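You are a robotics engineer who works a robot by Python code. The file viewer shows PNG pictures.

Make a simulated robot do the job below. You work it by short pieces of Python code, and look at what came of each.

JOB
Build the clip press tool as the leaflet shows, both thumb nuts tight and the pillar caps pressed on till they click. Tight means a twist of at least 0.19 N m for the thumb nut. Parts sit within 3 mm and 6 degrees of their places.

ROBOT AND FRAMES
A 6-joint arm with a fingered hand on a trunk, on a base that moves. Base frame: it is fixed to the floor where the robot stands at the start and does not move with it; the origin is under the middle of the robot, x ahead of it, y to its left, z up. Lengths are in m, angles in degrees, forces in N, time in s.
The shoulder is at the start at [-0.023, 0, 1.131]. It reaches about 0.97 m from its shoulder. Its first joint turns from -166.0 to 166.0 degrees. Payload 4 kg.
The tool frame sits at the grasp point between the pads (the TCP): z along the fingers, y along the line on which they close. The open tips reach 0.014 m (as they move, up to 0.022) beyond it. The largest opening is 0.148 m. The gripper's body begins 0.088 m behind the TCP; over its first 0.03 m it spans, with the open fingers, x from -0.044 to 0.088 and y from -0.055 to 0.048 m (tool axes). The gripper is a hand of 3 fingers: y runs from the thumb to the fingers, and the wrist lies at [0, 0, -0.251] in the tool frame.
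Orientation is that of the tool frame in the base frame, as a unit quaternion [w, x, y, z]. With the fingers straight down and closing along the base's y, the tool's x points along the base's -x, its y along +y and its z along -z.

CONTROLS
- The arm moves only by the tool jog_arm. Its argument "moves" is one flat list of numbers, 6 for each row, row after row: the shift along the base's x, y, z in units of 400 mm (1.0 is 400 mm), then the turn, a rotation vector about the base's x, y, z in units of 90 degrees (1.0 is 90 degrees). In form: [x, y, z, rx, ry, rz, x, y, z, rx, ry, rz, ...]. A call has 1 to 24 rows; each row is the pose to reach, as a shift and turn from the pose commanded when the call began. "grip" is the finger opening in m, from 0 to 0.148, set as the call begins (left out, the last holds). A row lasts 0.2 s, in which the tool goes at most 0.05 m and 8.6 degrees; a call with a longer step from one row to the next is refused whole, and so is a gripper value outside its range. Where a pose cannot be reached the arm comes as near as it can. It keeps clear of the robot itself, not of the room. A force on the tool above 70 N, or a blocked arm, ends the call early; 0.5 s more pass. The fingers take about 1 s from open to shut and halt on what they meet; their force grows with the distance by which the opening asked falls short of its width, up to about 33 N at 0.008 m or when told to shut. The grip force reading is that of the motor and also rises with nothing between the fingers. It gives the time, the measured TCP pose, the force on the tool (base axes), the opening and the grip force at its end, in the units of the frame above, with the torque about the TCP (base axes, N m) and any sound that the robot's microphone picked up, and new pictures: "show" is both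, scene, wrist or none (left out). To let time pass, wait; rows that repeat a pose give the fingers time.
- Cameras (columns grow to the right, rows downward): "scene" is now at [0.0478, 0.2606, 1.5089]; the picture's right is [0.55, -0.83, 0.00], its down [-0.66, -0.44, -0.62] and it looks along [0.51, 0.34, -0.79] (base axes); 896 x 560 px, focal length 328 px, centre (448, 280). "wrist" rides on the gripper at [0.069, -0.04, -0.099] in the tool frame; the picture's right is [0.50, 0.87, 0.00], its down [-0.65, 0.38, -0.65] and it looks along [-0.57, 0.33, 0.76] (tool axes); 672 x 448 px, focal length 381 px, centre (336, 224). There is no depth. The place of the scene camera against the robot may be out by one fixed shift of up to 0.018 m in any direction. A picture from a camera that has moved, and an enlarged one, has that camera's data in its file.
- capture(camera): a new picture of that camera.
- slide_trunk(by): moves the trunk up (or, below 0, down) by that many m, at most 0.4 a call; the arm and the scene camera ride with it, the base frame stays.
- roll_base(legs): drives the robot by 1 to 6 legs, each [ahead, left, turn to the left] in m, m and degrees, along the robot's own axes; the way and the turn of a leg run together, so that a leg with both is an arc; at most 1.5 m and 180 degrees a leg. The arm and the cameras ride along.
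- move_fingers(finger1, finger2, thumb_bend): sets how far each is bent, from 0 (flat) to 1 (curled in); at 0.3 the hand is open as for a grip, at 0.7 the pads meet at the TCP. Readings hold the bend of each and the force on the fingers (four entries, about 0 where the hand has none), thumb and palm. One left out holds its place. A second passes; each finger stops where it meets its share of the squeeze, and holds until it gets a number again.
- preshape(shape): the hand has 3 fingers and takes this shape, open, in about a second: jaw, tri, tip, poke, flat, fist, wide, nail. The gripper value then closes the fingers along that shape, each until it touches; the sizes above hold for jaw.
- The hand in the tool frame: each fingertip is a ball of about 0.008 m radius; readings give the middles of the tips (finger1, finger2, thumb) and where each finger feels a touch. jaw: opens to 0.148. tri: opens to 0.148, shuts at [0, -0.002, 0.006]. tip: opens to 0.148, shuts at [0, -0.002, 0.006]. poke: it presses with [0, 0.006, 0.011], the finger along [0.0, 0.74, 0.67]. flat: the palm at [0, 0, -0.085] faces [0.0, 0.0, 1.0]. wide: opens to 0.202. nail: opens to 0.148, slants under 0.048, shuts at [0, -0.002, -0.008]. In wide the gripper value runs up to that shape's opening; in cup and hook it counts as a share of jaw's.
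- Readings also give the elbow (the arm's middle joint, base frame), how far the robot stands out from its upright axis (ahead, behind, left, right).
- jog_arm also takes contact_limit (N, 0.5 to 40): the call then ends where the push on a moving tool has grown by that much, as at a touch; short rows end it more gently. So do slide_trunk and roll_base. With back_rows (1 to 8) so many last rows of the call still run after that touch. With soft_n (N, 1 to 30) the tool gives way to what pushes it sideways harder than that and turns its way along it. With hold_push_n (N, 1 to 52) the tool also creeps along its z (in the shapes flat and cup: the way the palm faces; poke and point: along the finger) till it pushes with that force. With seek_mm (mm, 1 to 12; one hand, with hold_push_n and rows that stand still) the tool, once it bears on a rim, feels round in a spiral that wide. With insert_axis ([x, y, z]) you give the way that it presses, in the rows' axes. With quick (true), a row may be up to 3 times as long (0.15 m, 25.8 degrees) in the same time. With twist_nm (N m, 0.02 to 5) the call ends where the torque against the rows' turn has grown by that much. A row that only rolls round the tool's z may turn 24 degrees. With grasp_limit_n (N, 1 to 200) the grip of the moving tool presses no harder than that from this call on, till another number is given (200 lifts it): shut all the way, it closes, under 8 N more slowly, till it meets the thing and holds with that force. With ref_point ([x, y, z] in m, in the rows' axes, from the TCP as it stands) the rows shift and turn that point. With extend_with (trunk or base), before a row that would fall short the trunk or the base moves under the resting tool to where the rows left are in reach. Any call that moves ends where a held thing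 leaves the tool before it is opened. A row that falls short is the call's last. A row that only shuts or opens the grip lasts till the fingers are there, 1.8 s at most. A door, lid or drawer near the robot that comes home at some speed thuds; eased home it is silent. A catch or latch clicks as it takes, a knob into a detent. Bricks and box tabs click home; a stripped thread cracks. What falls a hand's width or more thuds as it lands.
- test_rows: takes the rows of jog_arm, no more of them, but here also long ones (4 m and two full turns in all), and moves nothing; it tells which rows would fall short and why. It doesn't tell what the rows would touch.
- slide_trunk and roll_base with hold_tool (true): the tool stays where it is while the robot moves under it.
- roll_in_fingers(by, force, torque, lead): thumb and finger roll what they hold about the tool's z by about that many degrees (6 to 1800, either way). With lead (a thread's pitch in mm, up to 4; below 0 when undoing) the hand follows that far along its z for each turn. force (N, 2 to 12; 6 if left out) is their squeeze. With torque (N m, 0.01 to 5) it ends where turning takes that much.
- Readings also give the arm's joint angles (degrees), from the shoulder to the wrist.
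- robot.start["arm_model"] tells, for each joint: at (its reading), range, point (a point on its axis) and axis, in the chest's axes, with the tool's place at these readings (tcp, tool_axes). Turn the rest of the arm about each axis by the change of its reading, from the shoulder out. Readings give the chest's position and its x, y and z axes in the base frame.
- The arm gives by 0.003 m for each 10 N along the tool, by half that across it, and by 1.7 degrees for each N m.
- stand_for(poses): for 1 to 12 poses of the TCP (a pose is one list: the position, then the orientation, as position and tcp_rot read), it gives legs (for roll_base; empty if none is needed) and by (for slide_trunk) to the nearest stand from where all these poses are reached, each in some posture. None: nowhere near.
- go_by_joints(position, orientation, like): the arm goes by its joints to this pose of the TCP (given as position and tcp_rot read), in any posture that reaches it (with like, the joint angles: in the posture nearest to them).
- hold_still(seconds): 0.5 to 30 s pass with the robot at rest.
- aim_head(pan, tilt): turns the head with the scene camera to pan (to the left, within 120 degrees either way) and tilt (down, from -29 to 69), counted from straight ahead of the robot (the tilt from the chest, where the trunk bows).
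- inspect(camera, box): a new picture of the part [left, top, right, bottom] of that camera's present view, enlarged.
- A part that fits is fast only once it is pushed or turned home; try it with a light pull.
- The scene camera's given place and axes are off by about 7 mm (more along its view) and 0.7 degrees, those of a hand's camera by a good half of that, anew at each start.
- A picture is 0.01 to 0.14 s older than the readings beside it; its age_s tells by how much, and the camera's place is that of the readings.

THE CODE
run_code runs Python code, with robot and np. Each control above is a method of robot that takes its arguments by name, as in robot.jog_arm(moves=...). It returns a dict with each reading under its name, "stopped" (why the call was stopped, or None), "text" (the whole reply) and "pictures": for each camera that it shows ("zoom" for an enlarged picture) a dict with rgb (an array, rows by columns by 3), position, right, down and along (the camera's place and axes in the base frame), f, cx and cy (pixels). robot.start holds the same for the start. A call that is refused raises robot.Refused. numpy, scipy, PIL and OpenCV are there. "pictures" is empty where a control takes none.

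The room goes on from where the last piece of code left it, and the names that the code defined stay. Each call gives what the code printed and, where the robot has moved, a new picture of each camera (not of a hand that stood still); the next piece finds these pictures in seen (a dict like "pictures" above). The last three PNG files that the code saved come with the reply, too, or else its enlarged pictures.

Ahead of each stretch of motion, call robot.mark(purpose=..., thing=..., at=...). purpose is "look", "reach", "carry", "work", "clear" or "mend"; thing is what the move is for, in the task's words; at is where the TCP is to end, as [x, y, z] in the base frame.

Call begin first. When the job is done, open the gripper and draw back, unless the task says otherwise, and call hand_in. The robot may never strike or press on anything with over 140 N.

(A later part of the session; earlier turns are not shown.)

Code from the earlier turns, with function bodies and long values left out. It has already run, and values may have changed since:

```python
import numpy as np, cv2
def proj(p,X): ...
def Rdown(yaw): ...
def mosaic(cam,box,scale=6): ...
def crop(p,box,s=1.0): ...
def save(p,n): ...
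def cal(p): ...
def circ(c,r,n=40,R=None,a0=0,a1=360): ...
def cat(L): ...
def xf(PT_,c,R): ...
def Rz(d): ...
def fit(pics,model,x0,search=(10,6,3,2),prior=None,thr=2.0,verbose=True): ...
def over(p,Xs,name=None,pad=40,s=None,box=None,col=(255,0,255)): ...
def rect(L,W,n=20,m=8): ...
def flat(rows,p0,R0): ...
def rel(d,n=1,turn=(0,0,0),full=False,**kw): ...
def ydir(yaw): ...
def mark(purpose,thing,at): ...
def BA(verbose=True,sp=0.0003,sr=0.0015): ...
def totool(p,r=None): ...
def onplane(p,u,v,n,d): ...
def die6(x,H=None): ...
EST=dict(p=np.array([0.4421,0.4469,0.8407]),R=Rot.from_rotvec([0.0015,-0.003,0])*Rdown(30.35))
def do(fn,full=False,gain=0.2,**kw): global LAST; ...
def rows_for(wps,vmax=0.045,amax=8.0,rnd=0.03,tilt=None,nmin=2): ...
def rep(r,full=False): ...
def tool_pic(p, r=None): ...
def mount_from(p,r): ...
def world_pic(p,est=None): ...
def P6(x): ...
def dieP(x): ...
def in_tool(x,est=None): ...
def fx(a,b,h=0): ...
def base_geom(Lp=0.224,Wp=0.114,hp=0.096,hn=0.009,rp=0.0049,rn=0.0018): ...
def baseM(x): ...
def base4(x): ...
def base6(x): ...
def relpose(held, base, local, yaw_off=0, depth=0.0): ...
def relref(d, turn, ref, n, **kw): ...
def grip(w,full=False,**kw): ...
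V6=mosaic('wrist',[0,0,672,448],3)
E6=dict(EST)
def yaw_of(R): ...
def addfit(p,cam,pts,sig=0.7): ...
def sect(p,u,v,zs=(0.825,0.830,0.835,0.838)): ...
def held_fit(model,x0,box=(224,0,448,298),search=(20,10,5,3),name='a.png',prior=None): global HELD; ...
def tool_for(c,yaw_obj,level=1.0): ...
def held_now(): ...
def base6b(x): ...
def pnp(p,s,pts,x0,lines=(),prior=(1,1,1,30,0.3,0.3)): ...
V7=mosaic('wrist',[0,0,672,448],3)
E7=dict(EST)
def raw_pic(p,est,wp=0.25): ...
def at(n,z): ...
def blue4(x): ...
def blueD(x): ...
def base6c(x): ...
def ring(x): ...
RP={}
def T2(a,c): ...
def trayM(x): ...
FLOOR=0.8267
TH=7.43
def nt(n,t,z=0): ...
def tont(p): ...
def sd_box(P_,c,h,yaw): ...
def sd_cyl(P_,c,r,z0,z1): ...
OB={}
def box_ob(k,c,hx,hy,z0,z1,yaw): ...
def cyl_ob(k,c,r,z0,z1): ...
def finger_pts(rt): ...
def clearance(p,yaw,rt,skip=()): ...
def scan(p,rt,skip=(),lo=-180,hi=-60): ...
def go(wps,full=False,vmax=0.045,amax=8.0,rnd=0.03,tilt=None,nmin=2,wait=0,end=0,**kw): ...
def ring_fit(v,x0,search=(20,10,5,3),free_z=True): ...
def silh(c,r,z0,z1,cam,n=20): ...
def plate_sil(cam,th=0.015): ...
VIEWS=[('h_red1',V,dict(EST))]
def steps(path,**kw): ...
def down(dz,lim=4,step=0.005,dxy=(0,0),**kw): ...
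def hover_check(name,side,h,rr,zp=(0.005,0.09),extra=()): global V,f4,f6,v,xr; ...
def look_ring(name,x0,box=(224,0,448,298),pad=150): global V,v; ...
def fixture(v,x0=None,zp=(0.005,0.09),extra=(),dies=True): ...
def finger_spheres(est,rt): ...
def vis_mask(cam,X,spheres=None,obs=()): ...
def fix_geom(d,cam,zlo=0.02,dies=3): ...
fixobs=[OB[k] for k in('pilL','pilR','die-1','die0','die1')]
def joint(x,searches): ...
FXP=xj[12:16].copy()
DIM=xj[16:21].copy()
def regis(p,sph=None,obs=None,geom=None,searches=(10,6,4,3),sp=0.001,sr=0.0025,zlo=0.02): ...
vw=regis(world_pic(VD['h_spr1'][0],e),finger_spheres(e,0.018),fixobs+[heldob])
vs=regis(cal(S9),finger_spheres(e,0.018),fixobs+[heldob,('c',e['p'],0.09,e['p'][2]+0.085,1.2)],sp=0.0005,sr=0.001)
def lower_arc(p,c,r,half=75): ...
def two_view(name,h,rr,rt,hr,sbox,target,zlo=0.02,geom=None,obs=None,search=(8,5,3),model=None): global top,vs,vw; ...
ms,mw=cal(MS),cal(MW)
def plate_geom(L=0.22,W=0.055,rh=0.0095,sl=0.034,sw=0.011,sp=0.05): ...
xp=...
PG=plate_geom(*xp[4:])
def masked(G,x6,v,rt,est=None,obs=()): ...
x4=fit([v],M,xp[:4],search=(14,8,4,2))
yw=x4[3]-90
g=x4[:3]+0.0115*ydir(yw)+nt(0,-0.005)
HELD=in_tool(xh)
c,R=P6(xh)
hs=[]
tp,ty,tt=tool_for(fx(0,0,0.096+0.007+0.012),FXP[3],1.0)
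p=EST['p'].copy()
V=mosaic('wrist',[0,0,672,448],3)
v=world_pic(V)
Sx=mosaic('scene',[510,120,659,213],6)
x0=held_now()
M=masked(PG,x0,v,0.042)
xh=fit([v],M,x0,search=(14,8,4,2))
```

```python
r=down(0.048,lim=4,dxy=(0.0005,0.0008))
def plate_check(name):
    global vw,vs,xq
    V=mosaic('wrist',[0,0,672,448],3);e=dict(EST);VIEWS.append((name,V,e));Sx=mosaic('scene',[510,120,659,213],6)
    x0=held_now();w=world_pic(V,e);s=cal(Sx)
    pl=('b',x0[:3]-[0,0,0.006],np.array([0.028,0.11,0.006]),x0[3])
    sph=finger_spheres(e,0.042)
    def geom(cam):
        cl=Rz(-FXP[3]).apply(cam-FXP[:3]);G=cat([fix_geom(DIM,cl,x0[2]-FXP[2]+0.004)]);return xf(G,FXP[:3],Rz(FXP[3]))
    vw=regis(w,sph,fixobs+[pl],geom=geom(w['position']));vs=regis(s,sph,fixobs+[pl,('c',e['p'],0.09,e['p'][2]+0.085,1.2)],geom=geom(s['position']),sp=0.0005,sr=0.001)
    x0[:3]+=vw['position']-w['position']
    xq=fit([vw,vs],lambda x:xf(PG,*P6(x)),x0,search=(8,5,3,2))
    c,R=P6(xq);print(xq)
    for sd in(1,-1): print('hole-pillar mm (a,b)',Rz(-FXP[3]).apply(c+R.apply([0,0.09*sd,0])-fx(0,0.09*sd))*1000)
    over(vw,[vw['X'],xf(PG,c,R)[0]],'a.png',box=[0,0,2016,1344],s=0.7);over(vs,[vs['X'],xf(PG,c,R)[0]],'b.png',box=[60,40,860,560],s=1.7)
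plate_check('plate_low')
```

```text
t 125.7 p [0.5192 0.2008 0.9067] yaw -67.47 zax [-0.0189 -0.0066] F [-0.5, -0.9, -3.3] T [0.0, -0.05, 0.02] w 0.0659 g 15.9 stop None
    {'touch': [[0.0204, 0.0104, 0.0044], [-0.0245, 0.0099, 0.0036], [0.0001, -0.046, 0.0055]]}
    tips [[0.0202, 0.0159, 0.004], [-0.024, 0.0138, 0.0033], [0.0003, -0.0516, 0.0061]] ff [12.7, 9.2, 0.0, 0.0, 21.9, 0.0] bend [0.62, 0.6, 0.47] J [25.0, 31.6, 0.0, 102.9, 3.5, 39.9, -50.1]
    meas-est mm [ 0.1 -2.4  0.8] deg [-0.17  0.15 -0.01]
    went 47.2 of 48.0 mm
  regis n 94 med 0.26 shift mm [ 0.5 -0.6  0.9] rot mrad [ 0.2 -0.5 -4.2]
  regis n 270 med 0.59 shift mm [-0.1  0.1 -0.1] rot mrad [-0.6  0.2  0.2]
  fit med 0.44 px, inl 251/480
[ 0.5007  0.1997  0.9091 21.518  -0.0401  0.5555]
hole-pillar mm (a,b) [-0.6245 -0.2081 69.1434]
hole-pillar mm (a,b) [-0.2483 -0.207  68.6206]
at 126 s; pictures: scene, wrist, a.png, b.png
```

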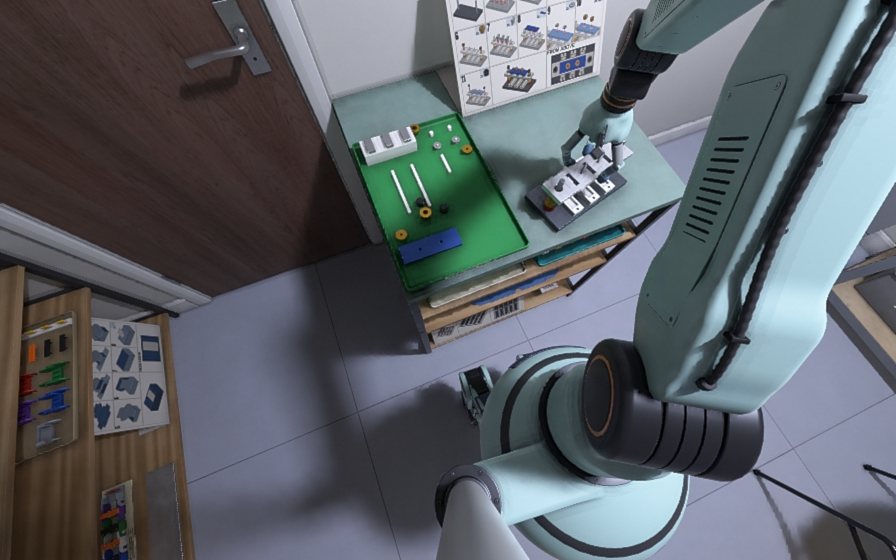

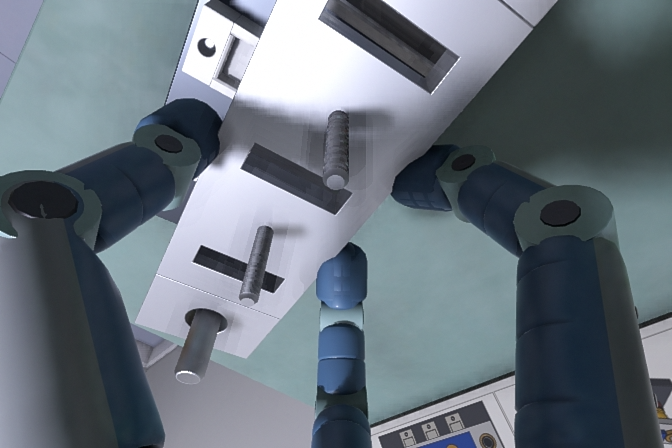

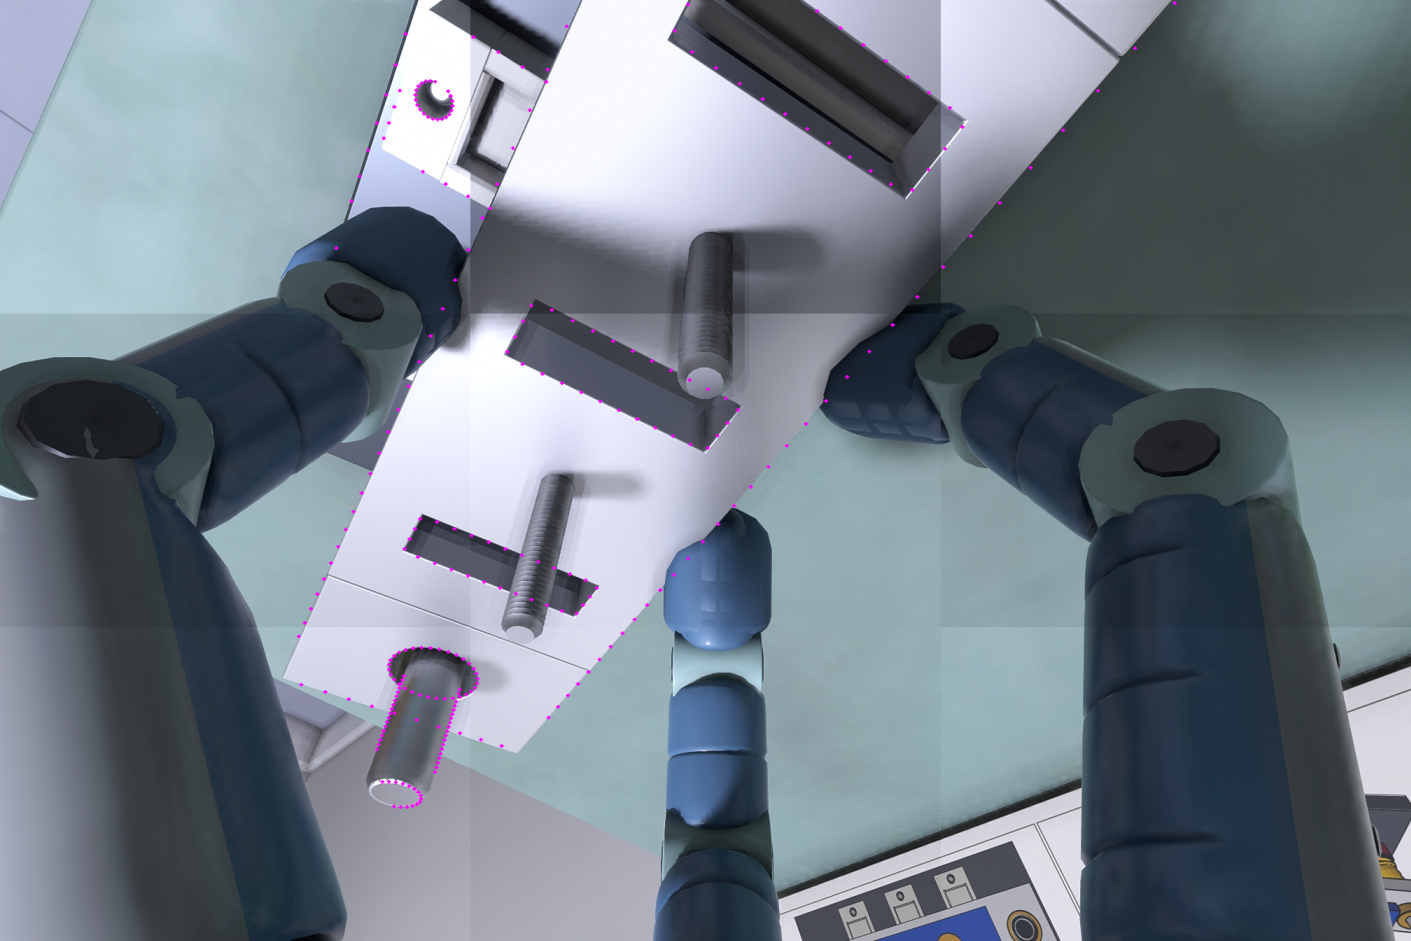

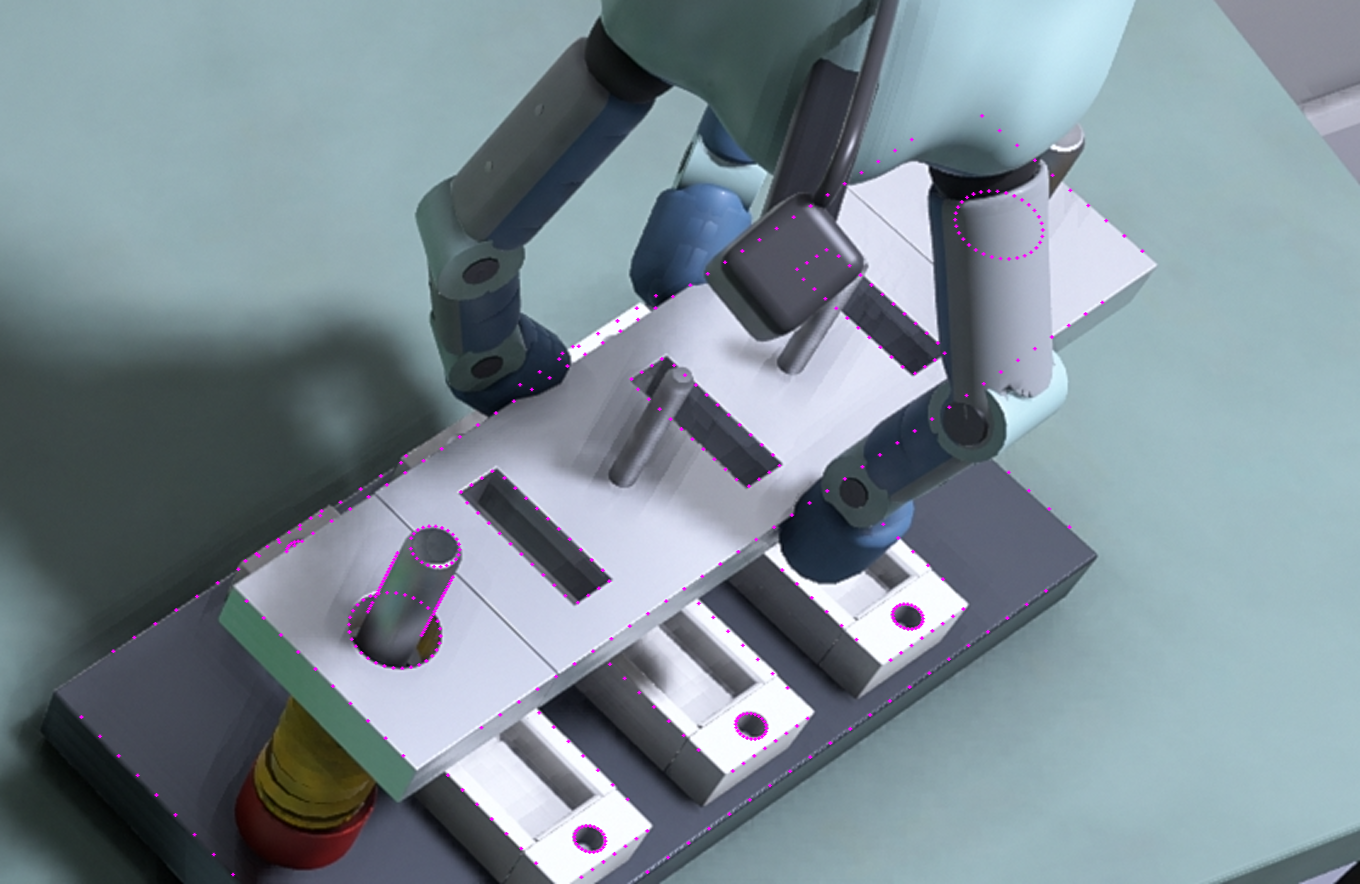

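```python
d=Rz(FXP[3]).apply([0.00044,0.0002,0])
r=down(0.0085,lim=5,dxy=d[:2],step=0.002)
plate_check('plate_set')
```

```text
t 127.5 p [0.5188 0.2032 0.8999] yaw -67.41 zax [-0.0222 -0.0044] F [-0.3, 0.0, -1.1] T [0.0, -0.04, -0.02] w 0.0659 g 16.2 stop stopped in row 5: the force on the tool changed by as much as was asked; the commanded pose now lies on the row's line, as far along as the tool got
    {'touch': [[0.0197, 0.01, 0.0038], [-0.0241, 0.0084, 0.0033], [0.0007, -0.0466, 0.0061]]}
    tips [[0.0202, 0.0159, 0.004], [-0.024, 0.0138, 0.0033], [0.0003, -0.0516, 0.0061]] ff [12.5, 9.1, 0.1, 0.1, 21.9, 0.0] bend [0.62, 0.6, 0.47] J [24.8, 32.4, 0.0, 102.9, 3.5, 39.2, -49.9]
    went 6.0 of 8.5 mm
  regis n 105 med 0.31 shift mm [ 0.2 -0.5  0.3] rot mrad [ 1.  -0.7 -5.1]
  regis n 270 med 0.56 shift mm [-0.1  0.1 -0.1] rot mrad [-0.8  0.2 -0.1]
  fit med 0.35 px, inl 240/480
[ 0.5006  0.2001  0.9026 21.5093  0.013   0.4761]
hole-pillar mm (a,b) [-0.5825  0.2156 62.7185]
hole-pillar mm (a,b) [-0.2335  0.2169 62.132 ]
at 127 s; pictures: scene, wrist, a.png, b.png
```

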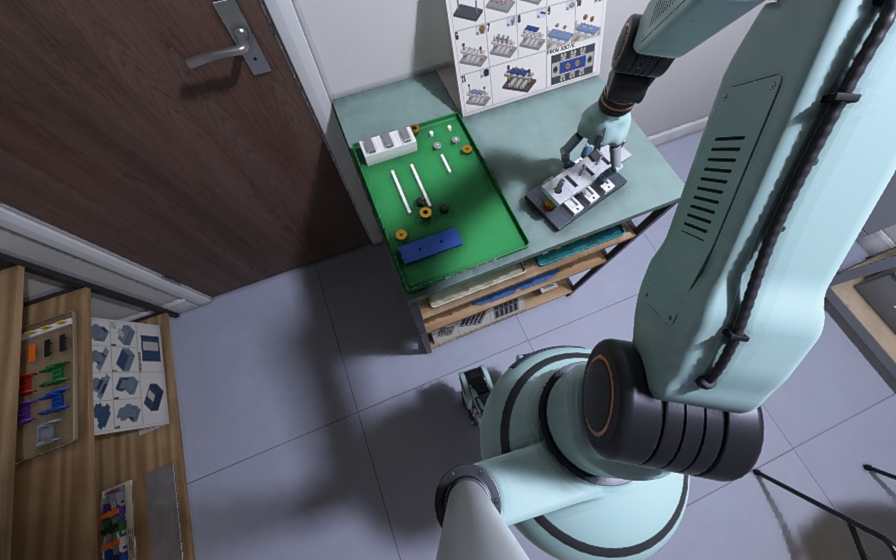

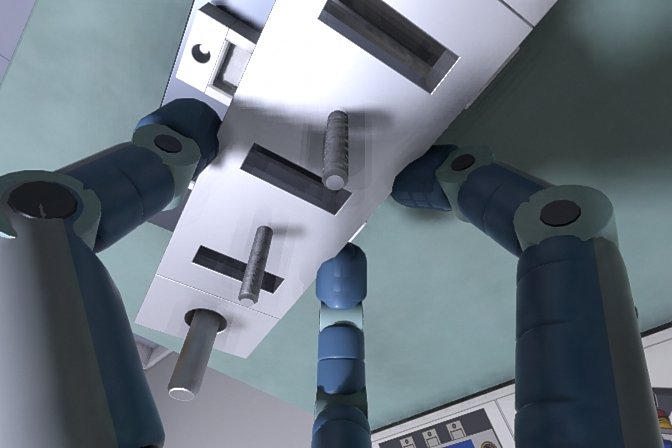

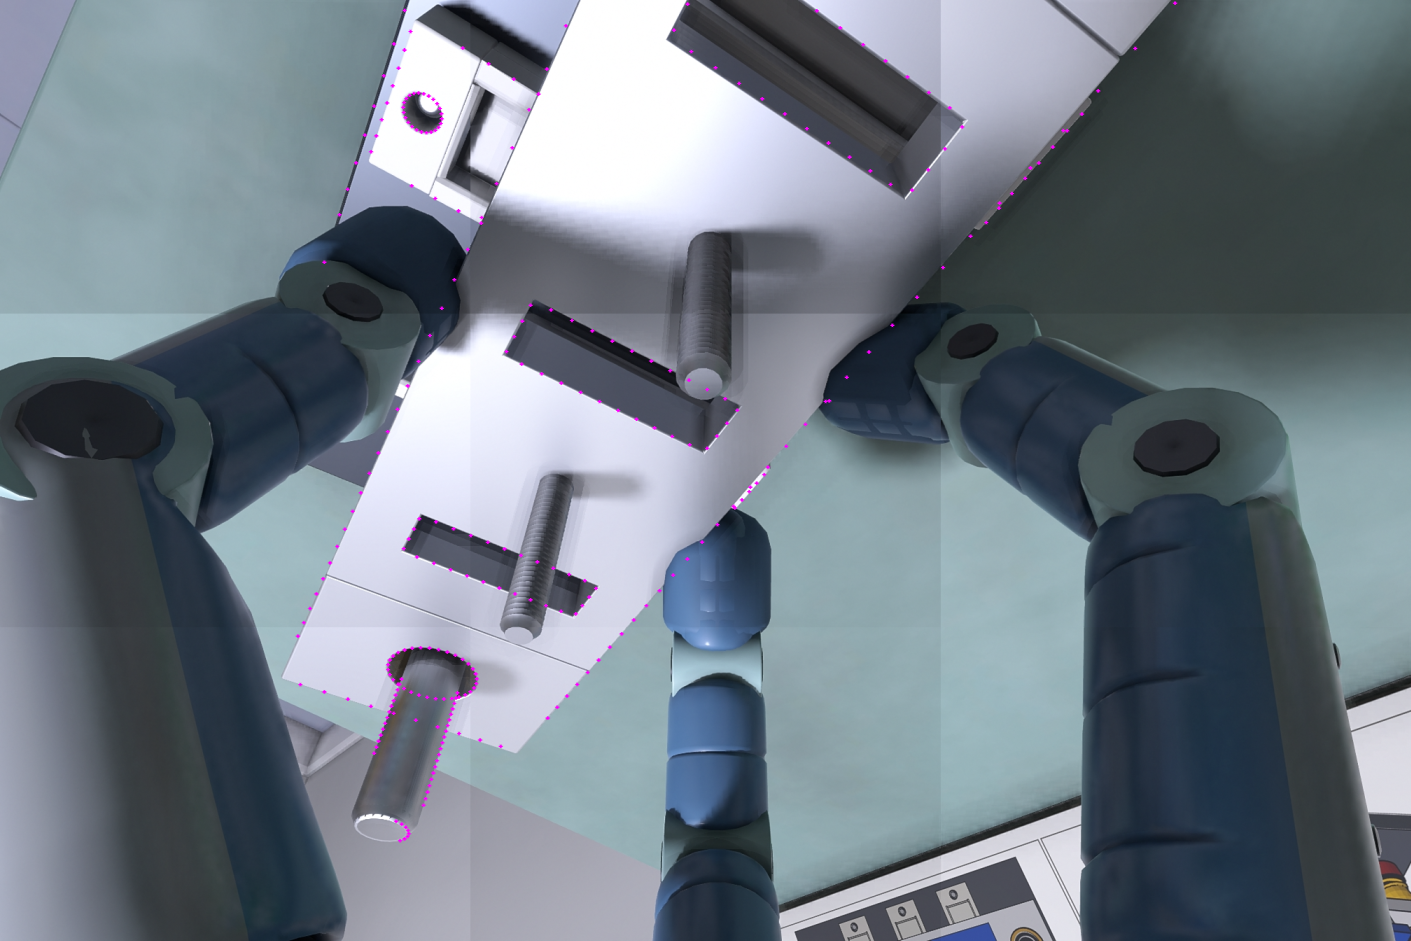

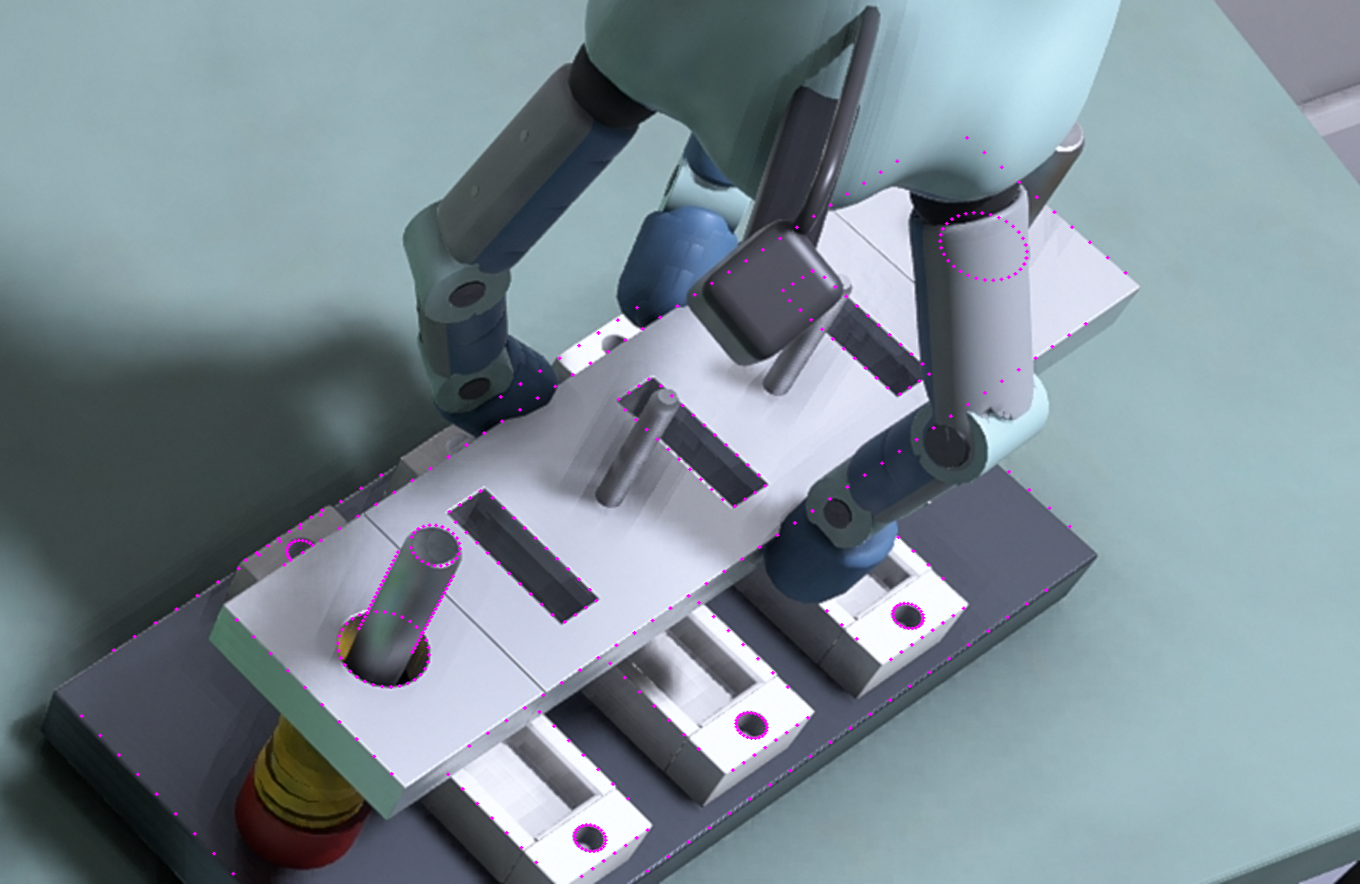

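```python
p=EST['p'].copy()
mark('clear','punch plate',[p[0],p[1],0.96])
r=rel([0,0,0],n=1,grip=0.106,full=True)
plate_check('plate_rel')
```

```text
t 129.0 p [0.5188 0.2032 0.8999] yaw -67.41 zax [-0.0222 -0.0044] F [-0.8, 1.0, 0.1] T [0.02, -0.02, -0.03] w 0.1076 g 0.0 stop None
    {'mean force': [0.11, 0.15, -0.09]}
    tips [[0.0527, 0.0312, 0.0054], [-0.0528, 0.0302, 0.0051], [-0.0002, -0.0622, 0.0063]] ff [0.0, 0.0, 0.0, 0.0, 0.0, 0.1] bend [0.41, 0.41, 0.4] J [24.8, 32.4, 0.0, 102.8, 3.5, 39.2, -49.9]
    meas-est mm [-0.6 -0.3  0. ] deg [-0.04  0.34  0.05]
  regis n 110 med 0.33 shift mm [ 0.4 -0.5  0.2] rot mrad [ 1.1 -1.1 -4.7]
  regis n 267 med 0.58 shift mm [-0.1  0.  -0.1] rot mrad [-0.7  0.2  0. ]
  fit med 0.37 px, inl 264/480
[ 0.5009  0.1998  0.9022 21.4527 -0.1141  0.6127]
hole-pillar mm (a,b) [-0.345  -0.1745 62.1734]
hole-pillar mm (a,b) [-0.1736 -0.174  61.8031]
at 129 s; pictures: scene, wrist, a.png, b.png
```

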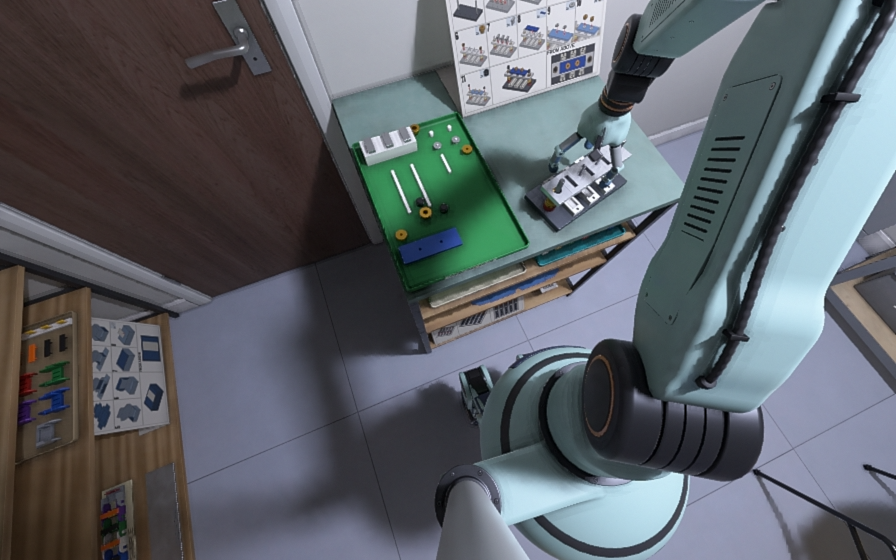

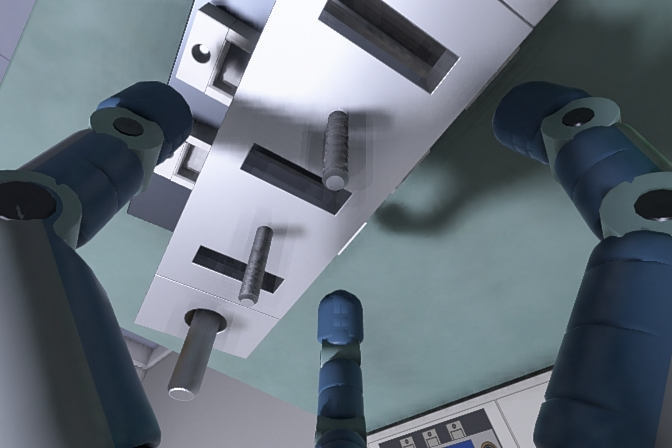

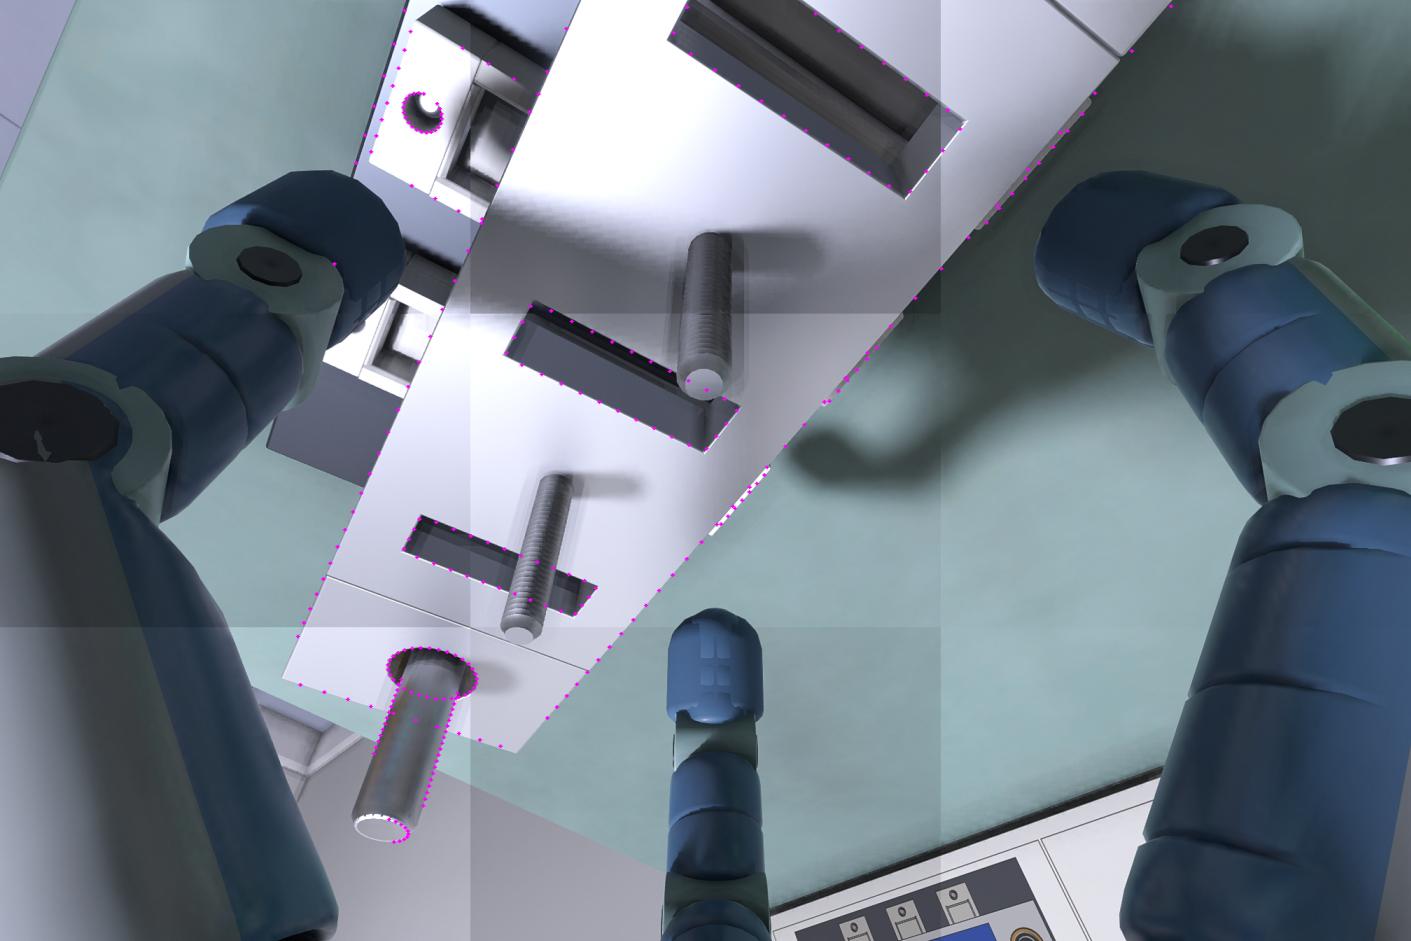

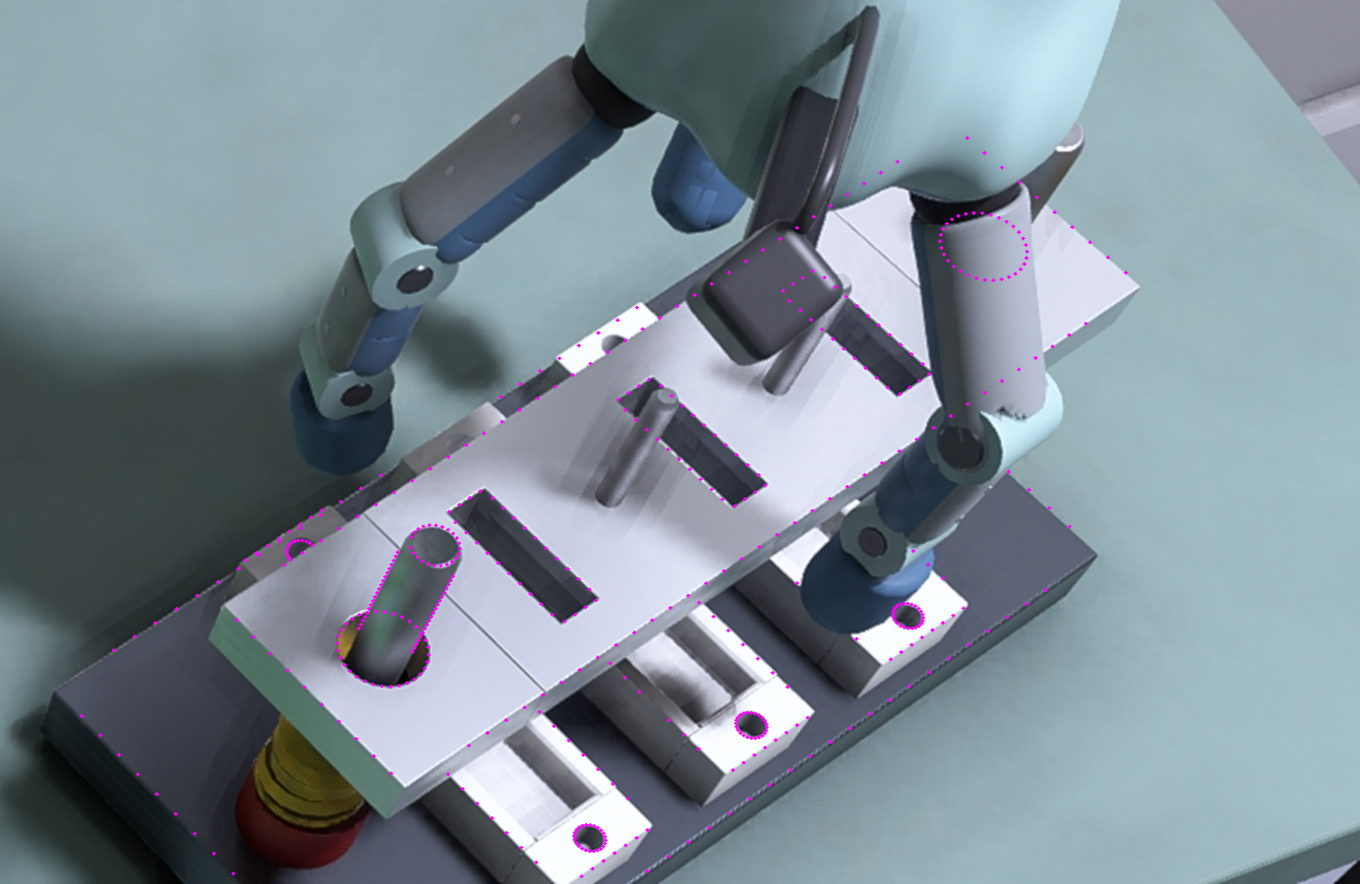

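```python
VD={n:(V_,e) for n,V_,e in VIEWS}
for k in('plate','studL','studR'): OB.pop(k)
PLZ=0.9025
box_ob('plate',FXP[:3],0.028,0.11,PLZ-0.012,PLZ,FXP[3])
for s in(1,-1): cyl_ob('stud%d'%s,fx(0,0.025*s),0.003,PLZ,PLZ+0.0323)
v7=world_pic(V7,E7);v6=world_pic(V6,E6)
b=RP['bush1']
t7=ring_fit(v7,np.r_[b[:3],0.0127,0.0062],free_z=False);print(t7)
u,w=proj(v7,t7[:3]);Q=crop(v7,[u-130,w-190,u+130,w+70],3);Q.pop('_sm',None)
_,im=over(Q,[circ(t7[:3]-[0,0,dz],r_,40)[0] for dz,r_ in((0,0.0127),(0.007,0.013),(0.019,0.009))],box=[0,0,780,780],s=1);save(im,'a.png')
vpl=world_pic(*VD['plate']);vpl['position']=vpl['position']+[-0.0018,0.0006,0.0015]
def blockM(x): return xf(rect(x[4],x[5],16,30),x[:3],Rz(x[3]))
xb=fit([ms,mw,vpl],blockM,[*nt(0.805,0.507,0.8575),TH,0.05,0.13],search=(8,5,3,2));print('block',xb,tont(xb[:3]))
def headsM(x): return xf(cat([xf(rect(x[4],x[5],14,7),(0,b,0),Rz(0)) for b in(-x[6],0,x[6])]),x[:3],Rz(x[3]))
xh_=fit([ms,mw,vpl],headsM,[*xb[:2],0.865,TH,0.042,0.018,0.044],search=(10,6,3,2));print('heads',xh_,tont(xh_[:3]))
i1=over(ms,[blockM(xb)[0],headsM(xh_)[0]],pad=50,s=2)[1];save(i1,'b.png')
i2=over(mw,[blockM(xb)[0],headsM(xh_)[0]],pad=130,s=1.4)[1];save(i2,'c.png')
```

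```text
fit med 0.16 px, inl 67/80
[0.5225 0.5633 0.8458 0.0127 0.0063]
  fit med 0.26 px, inl 186/276
block [0.7317 0.6066 0.8591 7.4889 0.0503 0.1298] [0.804  0.5069]
  fit med 0.41 px, inl 186/378
heads [0.7333 0.6074 0.8658 7.3025 0.0419 0.0192 0.0437] [0.8057 0.5075]
at 129 s; pictures: a.png, b.png, c.png
```

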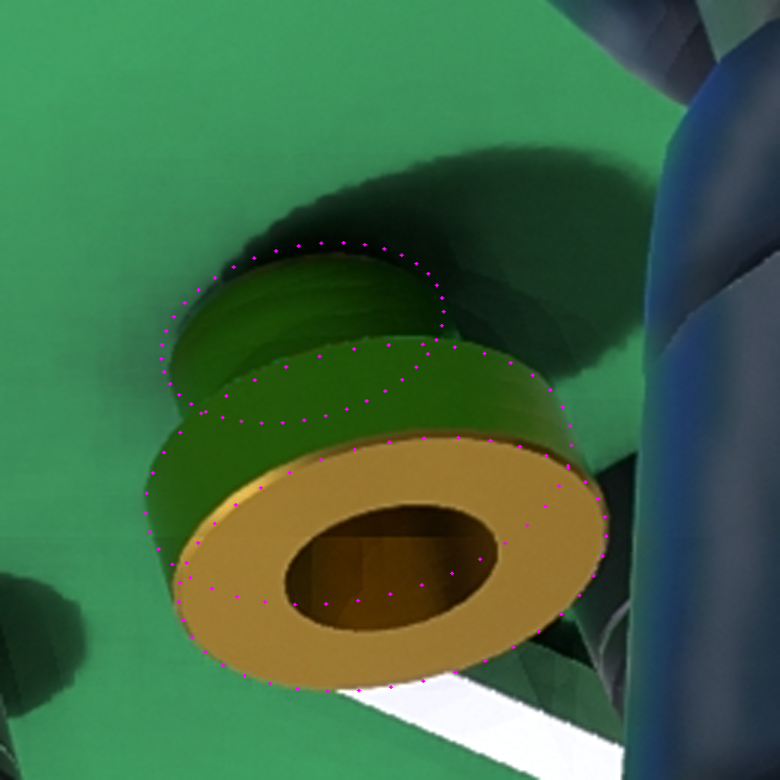

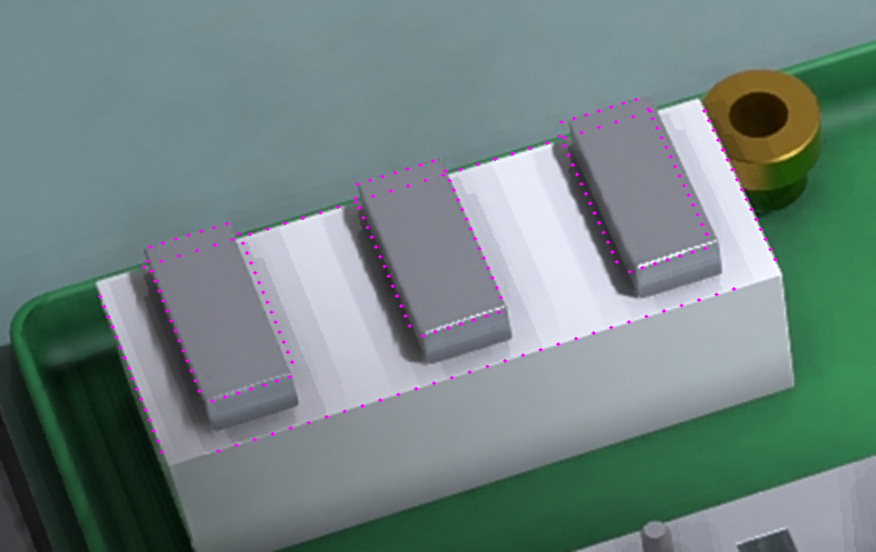

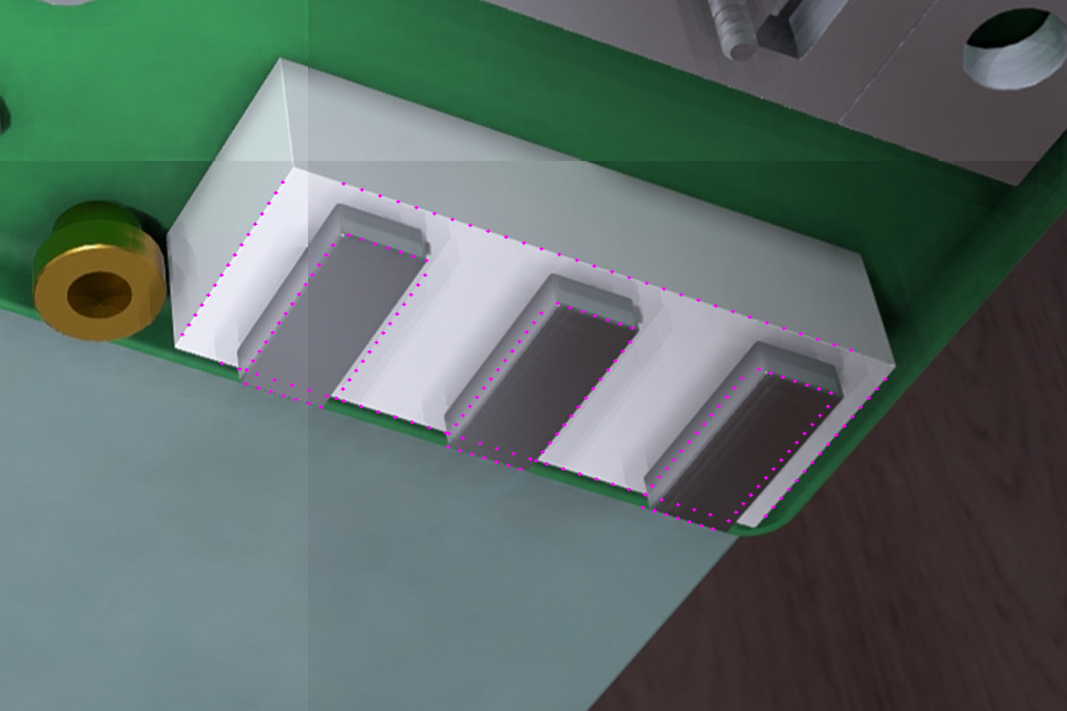

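```python
box_ob('block',xb[:3],0.0252,0.065,0.82,0.859,TH)
for i in(-1,0,1): box_ob('pu%d'%i,xb[:3]+nt(0.001,0.045*i),0.021,0.009,0.85,0.8665,TH)
for k in('rail1','rail2'): pass
box_ob('rail3',nt(0.713,0.386),0.036,0.003,0.82,0.8335,TH)
x=RP['bush1'];print('bush1');scan([x[0],x[1],0.848],0.024,['bush1'],-130,-10)
vr=world_pic(*VD['red2']);t2=ring_fit(vr,np.r_[RP['bush2'][:2],0.8458,0.0127,0.0063],free_z=False);print(t2,tont(t2),tont(RP['bush2']))
x=RP['bush2']
for zz in(0.848,0.850):
  for rt in(0.0225,0.0195):
    print('bush2',zz,rt);scan([x[0],x[1],zz],rt,['bush2'],-110,-50)
best=[]
for y in np.arange(-120,0,3):
  for dn in np.arange(-0.003,0.0031,0.001):
    for dt in np.arange(-0.003,0.0031,0.001):
      for rt in(0.0215,0.023):
        P_=np.r_[x[:2],0.849]+nt(dn,dt)
        c_,k=clearance(P_,y,rt,['bush2']+[q for q in OB if q not in('block','rimF','pu-1','peg2')])
        tips=Rdown(y).apply([[rt*.866,rt*.5,0],[-rt*.866,rt*.5,0],[0,-rt,0]])+P_
        cb_=np.linalg.norm(tips[:,:2]-x[:2],axis=1).min()-0.013-0.0075
        best.append((min(c_,cb_),c_,cb_,y,dn,dt,rt,k))
best.sort(reverse=True)
for b in best[:6]: print(np.round(b[:7],4),b[7])
```

```text
bush1
-130:-3.8cap1 -120:-0.9cap1 -110:1.5cap2 -100:2.9cap2 -90:4.6rail1 -80:2.3rail1 -70:1.1rail1 -60:1.1rail1 -50:1.7cap1 -40:-2.1cap1 -30:-4.3cap1 -20:-4.6cap1
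  fit med 0.46 px, inl 44/80
[0.7712 0.5324 0.8458 0.0128 0.0064] [0.8335 0.4282] [0.8324 0.429 ]
bush2 0.848 0.0225
-110:-9.5block -100:-5.6block -90:-2.6rimF -80:-1.4rimF -70:-3.5rimF -60:-4.0rimF
bush2 0.848 0.0195
-110:-8.3block -100:-4.9block -90:-1.2rimF -80:0.0rimF -70:-2.2rimF -60:-3.6rimF
bush2 0.85 0.0225
-110:-9.5block -100:-4.8block -90:-1.0rimF -80:-0.1rimF -70:-1.7rimF -60:-2.0rimF
bush2 0.85 0.0195
-110:-8.3block -100:-4.2block -90:0.1rimF -80:1.1rimF -70:-0.7rimF -60:-1.8block
[  0.0011   0.0018   0.0011 -84.      -0.003    0.       0.023 ] rimF
[  0.0011   0.0018   0.0011 -81.      -0.003    0.       0.023 ] rimF
[  0.0009   0.0009   0.0015 -84.      -0.002    0.       0.023 ] rimF
[  0.0009   0.0009   0.0009 -87.      -0.003    0.       0.023 ] rimF
[  0.0009   0.0009   0.0015 -81.      -0.002    0.       0.023 ] rimF
[  0.0009   0.0009   0.0009 -78.      -0.003    0.       0.023 ] rimF
at 129 s; pictures: none, as the robot has not moved
```

```python
p=EST['p'].copy()
go([([p[0],p[1]+0.003,0.965],-68)],vmax=0.035)
x=RP['bush1'];yw=-90
mark('reach','first guide bush',[x[0],x[1],0.848])
go([([p[0],p[1]+0.15,0.97],-78),([x[0],x[1]-0.03,0.94],yw),([x[0],x[1],0.878],yw)],grip=0.032,full=True)
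xz=look_ring('bush1',np.r_[x[:2],0.8458,0.0127,0.0063])
Vp=mosaic('wrist',[0,0,672,448],3);VIEWS.append(('bush1all',Vp,dict(EST)))
```

```text
t 130.2 p [0.5193 0.2053 0.9643] yaw -67.83 zax [-0.0011 -0.0017] F [-0.2, 0.2, 0.4] T [0.02, 0.03, 0.0] w 0.1063 g 0.0 stop None
    meas-est mm [ 0.  -1.2 -0.7] deg [-0.09  0.06  0.17]
t 132.8 p [0.5225 0.5621 0.8751] yaw -89.68 zax [-0.      0.0028] F [0.2, -0.4, 1.0] T [-0.02, -0.01, 0.01] w 0.0305 g 0.1 stop None
    tips [[0.0213, 0.012, 0.0062], [-0.0216, 0.0123, 0.0055], [0.0003, -0.024, 0.0062]] ff [0.0, 0.0, 0.0, 0.0, 0.1, 0.0] bend [0.61, 0.61, 0.62] J [-17.7, 32.2, 0.0, 108.5, -3.8, 32.5, 20.6]
    meas-est mm [ 0.2 -0.8 -2.9] deg [0.16 0.   0.32]
  fit med 0.30 px, inl 76/80
  fit med 0.15 px, inl 79/80
bush1 [0.5223 0.5629 0.8458] free z [0.5236 0.5633 0.8453] fixed z [0.5234 0.5635 0.8458 0.0126 0.0063] tool [0.0008 0.0011 0.0316]
at 133 s; pictures: scene, wrist, a.png
```

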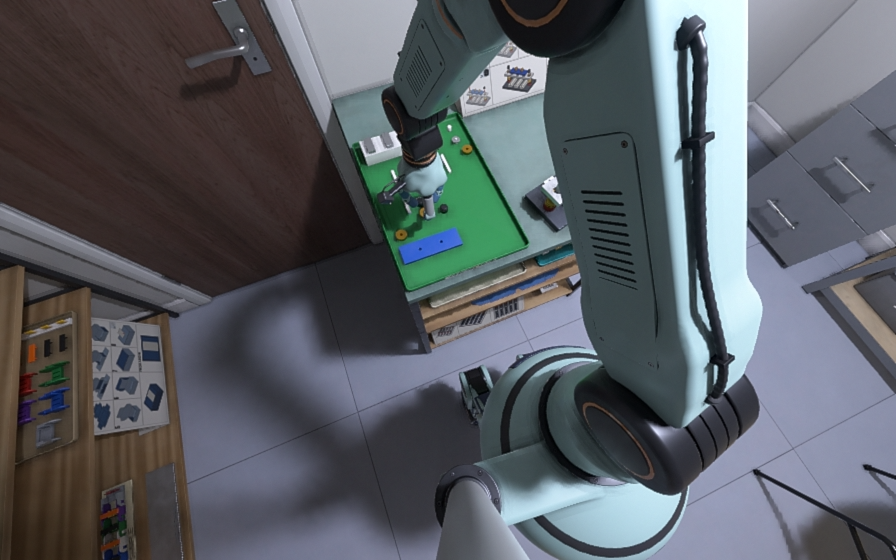

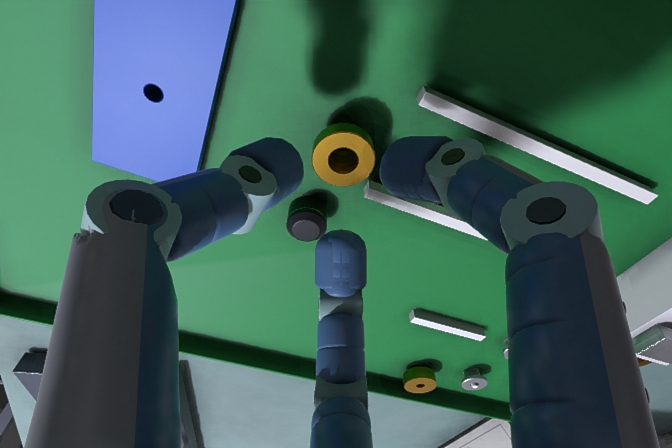

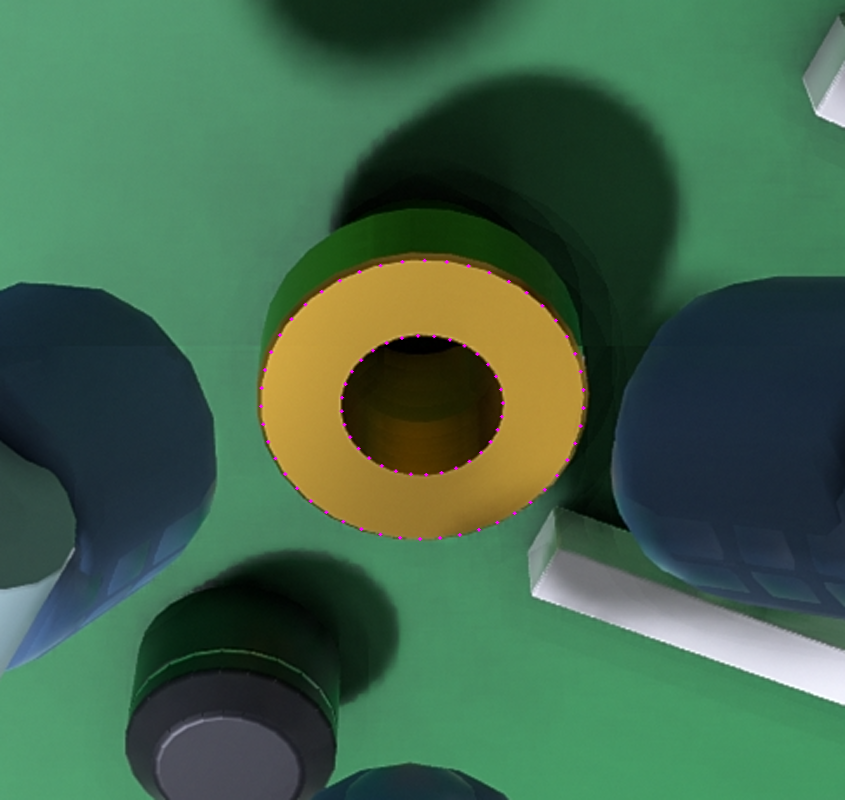

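```python
go([([0.5236,0.5625,0.8472],yw)],vmax=0.012)
r=rel([0,0,0],n=5,grip=0.0,grasp_limit_n=7,full=True)
xz2=look_ring('bush1g',np.r_[xz[:3],0.0126,0.0063],box=(224,75,448,298));h=in_tool(np.r_[xz2[:3],0,0,0])[0]
assert 0.018<r['gripper_width']<0.028 and np.abs(h[:2]).max()<0.003
hb=EST['p'][2]-FLOOR
ty=-90;tp=fx(0,0.09,0.096+0.005+hb)-Rdown(ty).apply(h*[0.7,0.7,0]);print(tp)
mark('carry','first guide bush',[tp[0],tp[1],0.917])
p=EST['p'].copy()
go([([p[0],p[1],0.91],yw),([p[0]-0.025,p[1]-0.14,0.98],ty),([tp[0],tp[1],0.98],ty),(tp,ty)],rnd=0.025,full=True)
fixobs2=fixobs+[OB['plate'],OB['stud1'],OB['stud-1']]+[('c',fx(0,0.09*s),0.0135,0.84,0.89) for s in(1,-1)]
PLP=np.array([0.5009,0.1998,PLZ,21.45])
def geom2(cam):
    cl=Rz(-FXP[3]).apply(cam-FXP[:3])
    return cat([xf(fix_geom(DIM,cl,0.066),FXP[:3],Rz(FXP[3])),xf(PG,PLP[:3],Rz(PLP[3]))])
off=two_view('h_bush1',h,(0.0126,0.0063),0.019,(0.014,-0.021,0.0),[510,120,659,213],fx(0,0.09,0.096),geom=geom2,obs=fixobs2)
```

```text
t 134.2 p [0.5232 0.563  0.8467] yaw -90.16 zax [-0.0028  0.0028] F [0.8, -0.1, -0.1] T [0.03, 0.04, -0.01] w 0.0305 g 0.1 stop None
    meas-est mm [-0.4  0.5 -0.5] deg [ 0.16  0.16 -0.16]
t 136.0 p [0.5234 0.563  0.8467] yaw -90.16 zax [0.     0.0028] F [1.0, 0.3, 0.4] T [0.01, 0.01, 0.02] w 0.0206 g 7.4 stop None
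    {'mean force': [-0.15, -0.07, 0.09], 'touch': [[0.0106, 0.0068, 0.0057], [-0.0112, 0.0072, 0.0068], [-0.0005, -0.0124, 0.0062]]}
    tips [[0.0159, 0.0091, 0.0061], [-0.0161, 0.0108, 0.006], [-0.0001, -0.0171, 0.0052]] ff [6.6, 6.4, 0.0, 0.0, 6.8, 0.0] bend [0.64, 0.64, 0.65] J [-17.6, 35.9, 0.0, 107.9, -4.0, 29.3, 21.2]
    meas-est mm [-0.1  0.4 -0.4] deg [ 0.13 -0.03 -0.13]
  fit med 0.27 px, inl 67/80
  fit med 0.16 px, inl 66/80
bush1g [0.5234 0.5635 0.8458] free z [0.5246 0.5632 0.8455] fixed z [0.5245 0.5634 0.8458 0.0125 0.0063] tool [0.0008 0.001  0.0012]
[0.4675 0.2834 0.9615]
t 138.7 p [0.4674 0.2834 0.9625] yaw -90.16 zax [-0.0014 -0.0042] F [0.1, -0.1, -0.6] T [-0.01, -0.01, 0.0] w 0.0207 g 7.0 stop None
    {'touch': [[0.0107, 0.0074, 0.0056], [-0.0115, 0.0069, 0.0066], [0.0001, -0.0126, 0.0064]]}
    tips [[0.0159, 0.0091, 0.0061], [-0.0161, 0.0108, 0.006], [-0.0001, -0.0171, 0.0052]] ff [6.4, 6.5, 0.0, 0.1, 6.7, 0.1] bend [0.65, 0.64, 0.65] J [18.6, 16.2, 0.0, 118.7, 3.5, 38.3, -20.9]
    meas-est mm [-0.1  0.   1. ] deg [-0.24  0.08 -0.16]
  regis n 336 med 0.52 shift mm [-0.  -0.2  1.4] rot mrad [ 0.  -1.9  1.4]
  regis n 381 med 0.45 shift mm [-0.3  0.3  0.1] rot mrad [-0.6  0.2 -0.6]
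  fit med 0.34 px, inl 125/160
  fit med 0.34 px, inl 66/80
top [0.4684 0.2835 0.9616] wrist only [0.4683 0.2837] start [0.4684 0.2839 0.9619] target [0.4682 0.2839 0.9362] TCP [0.4675 0.2834 0.9617] 
 offset mm [ -0.2   0.4 -25.4]
at 139 s; pictures: scene, wrist, a.png, b.png
```

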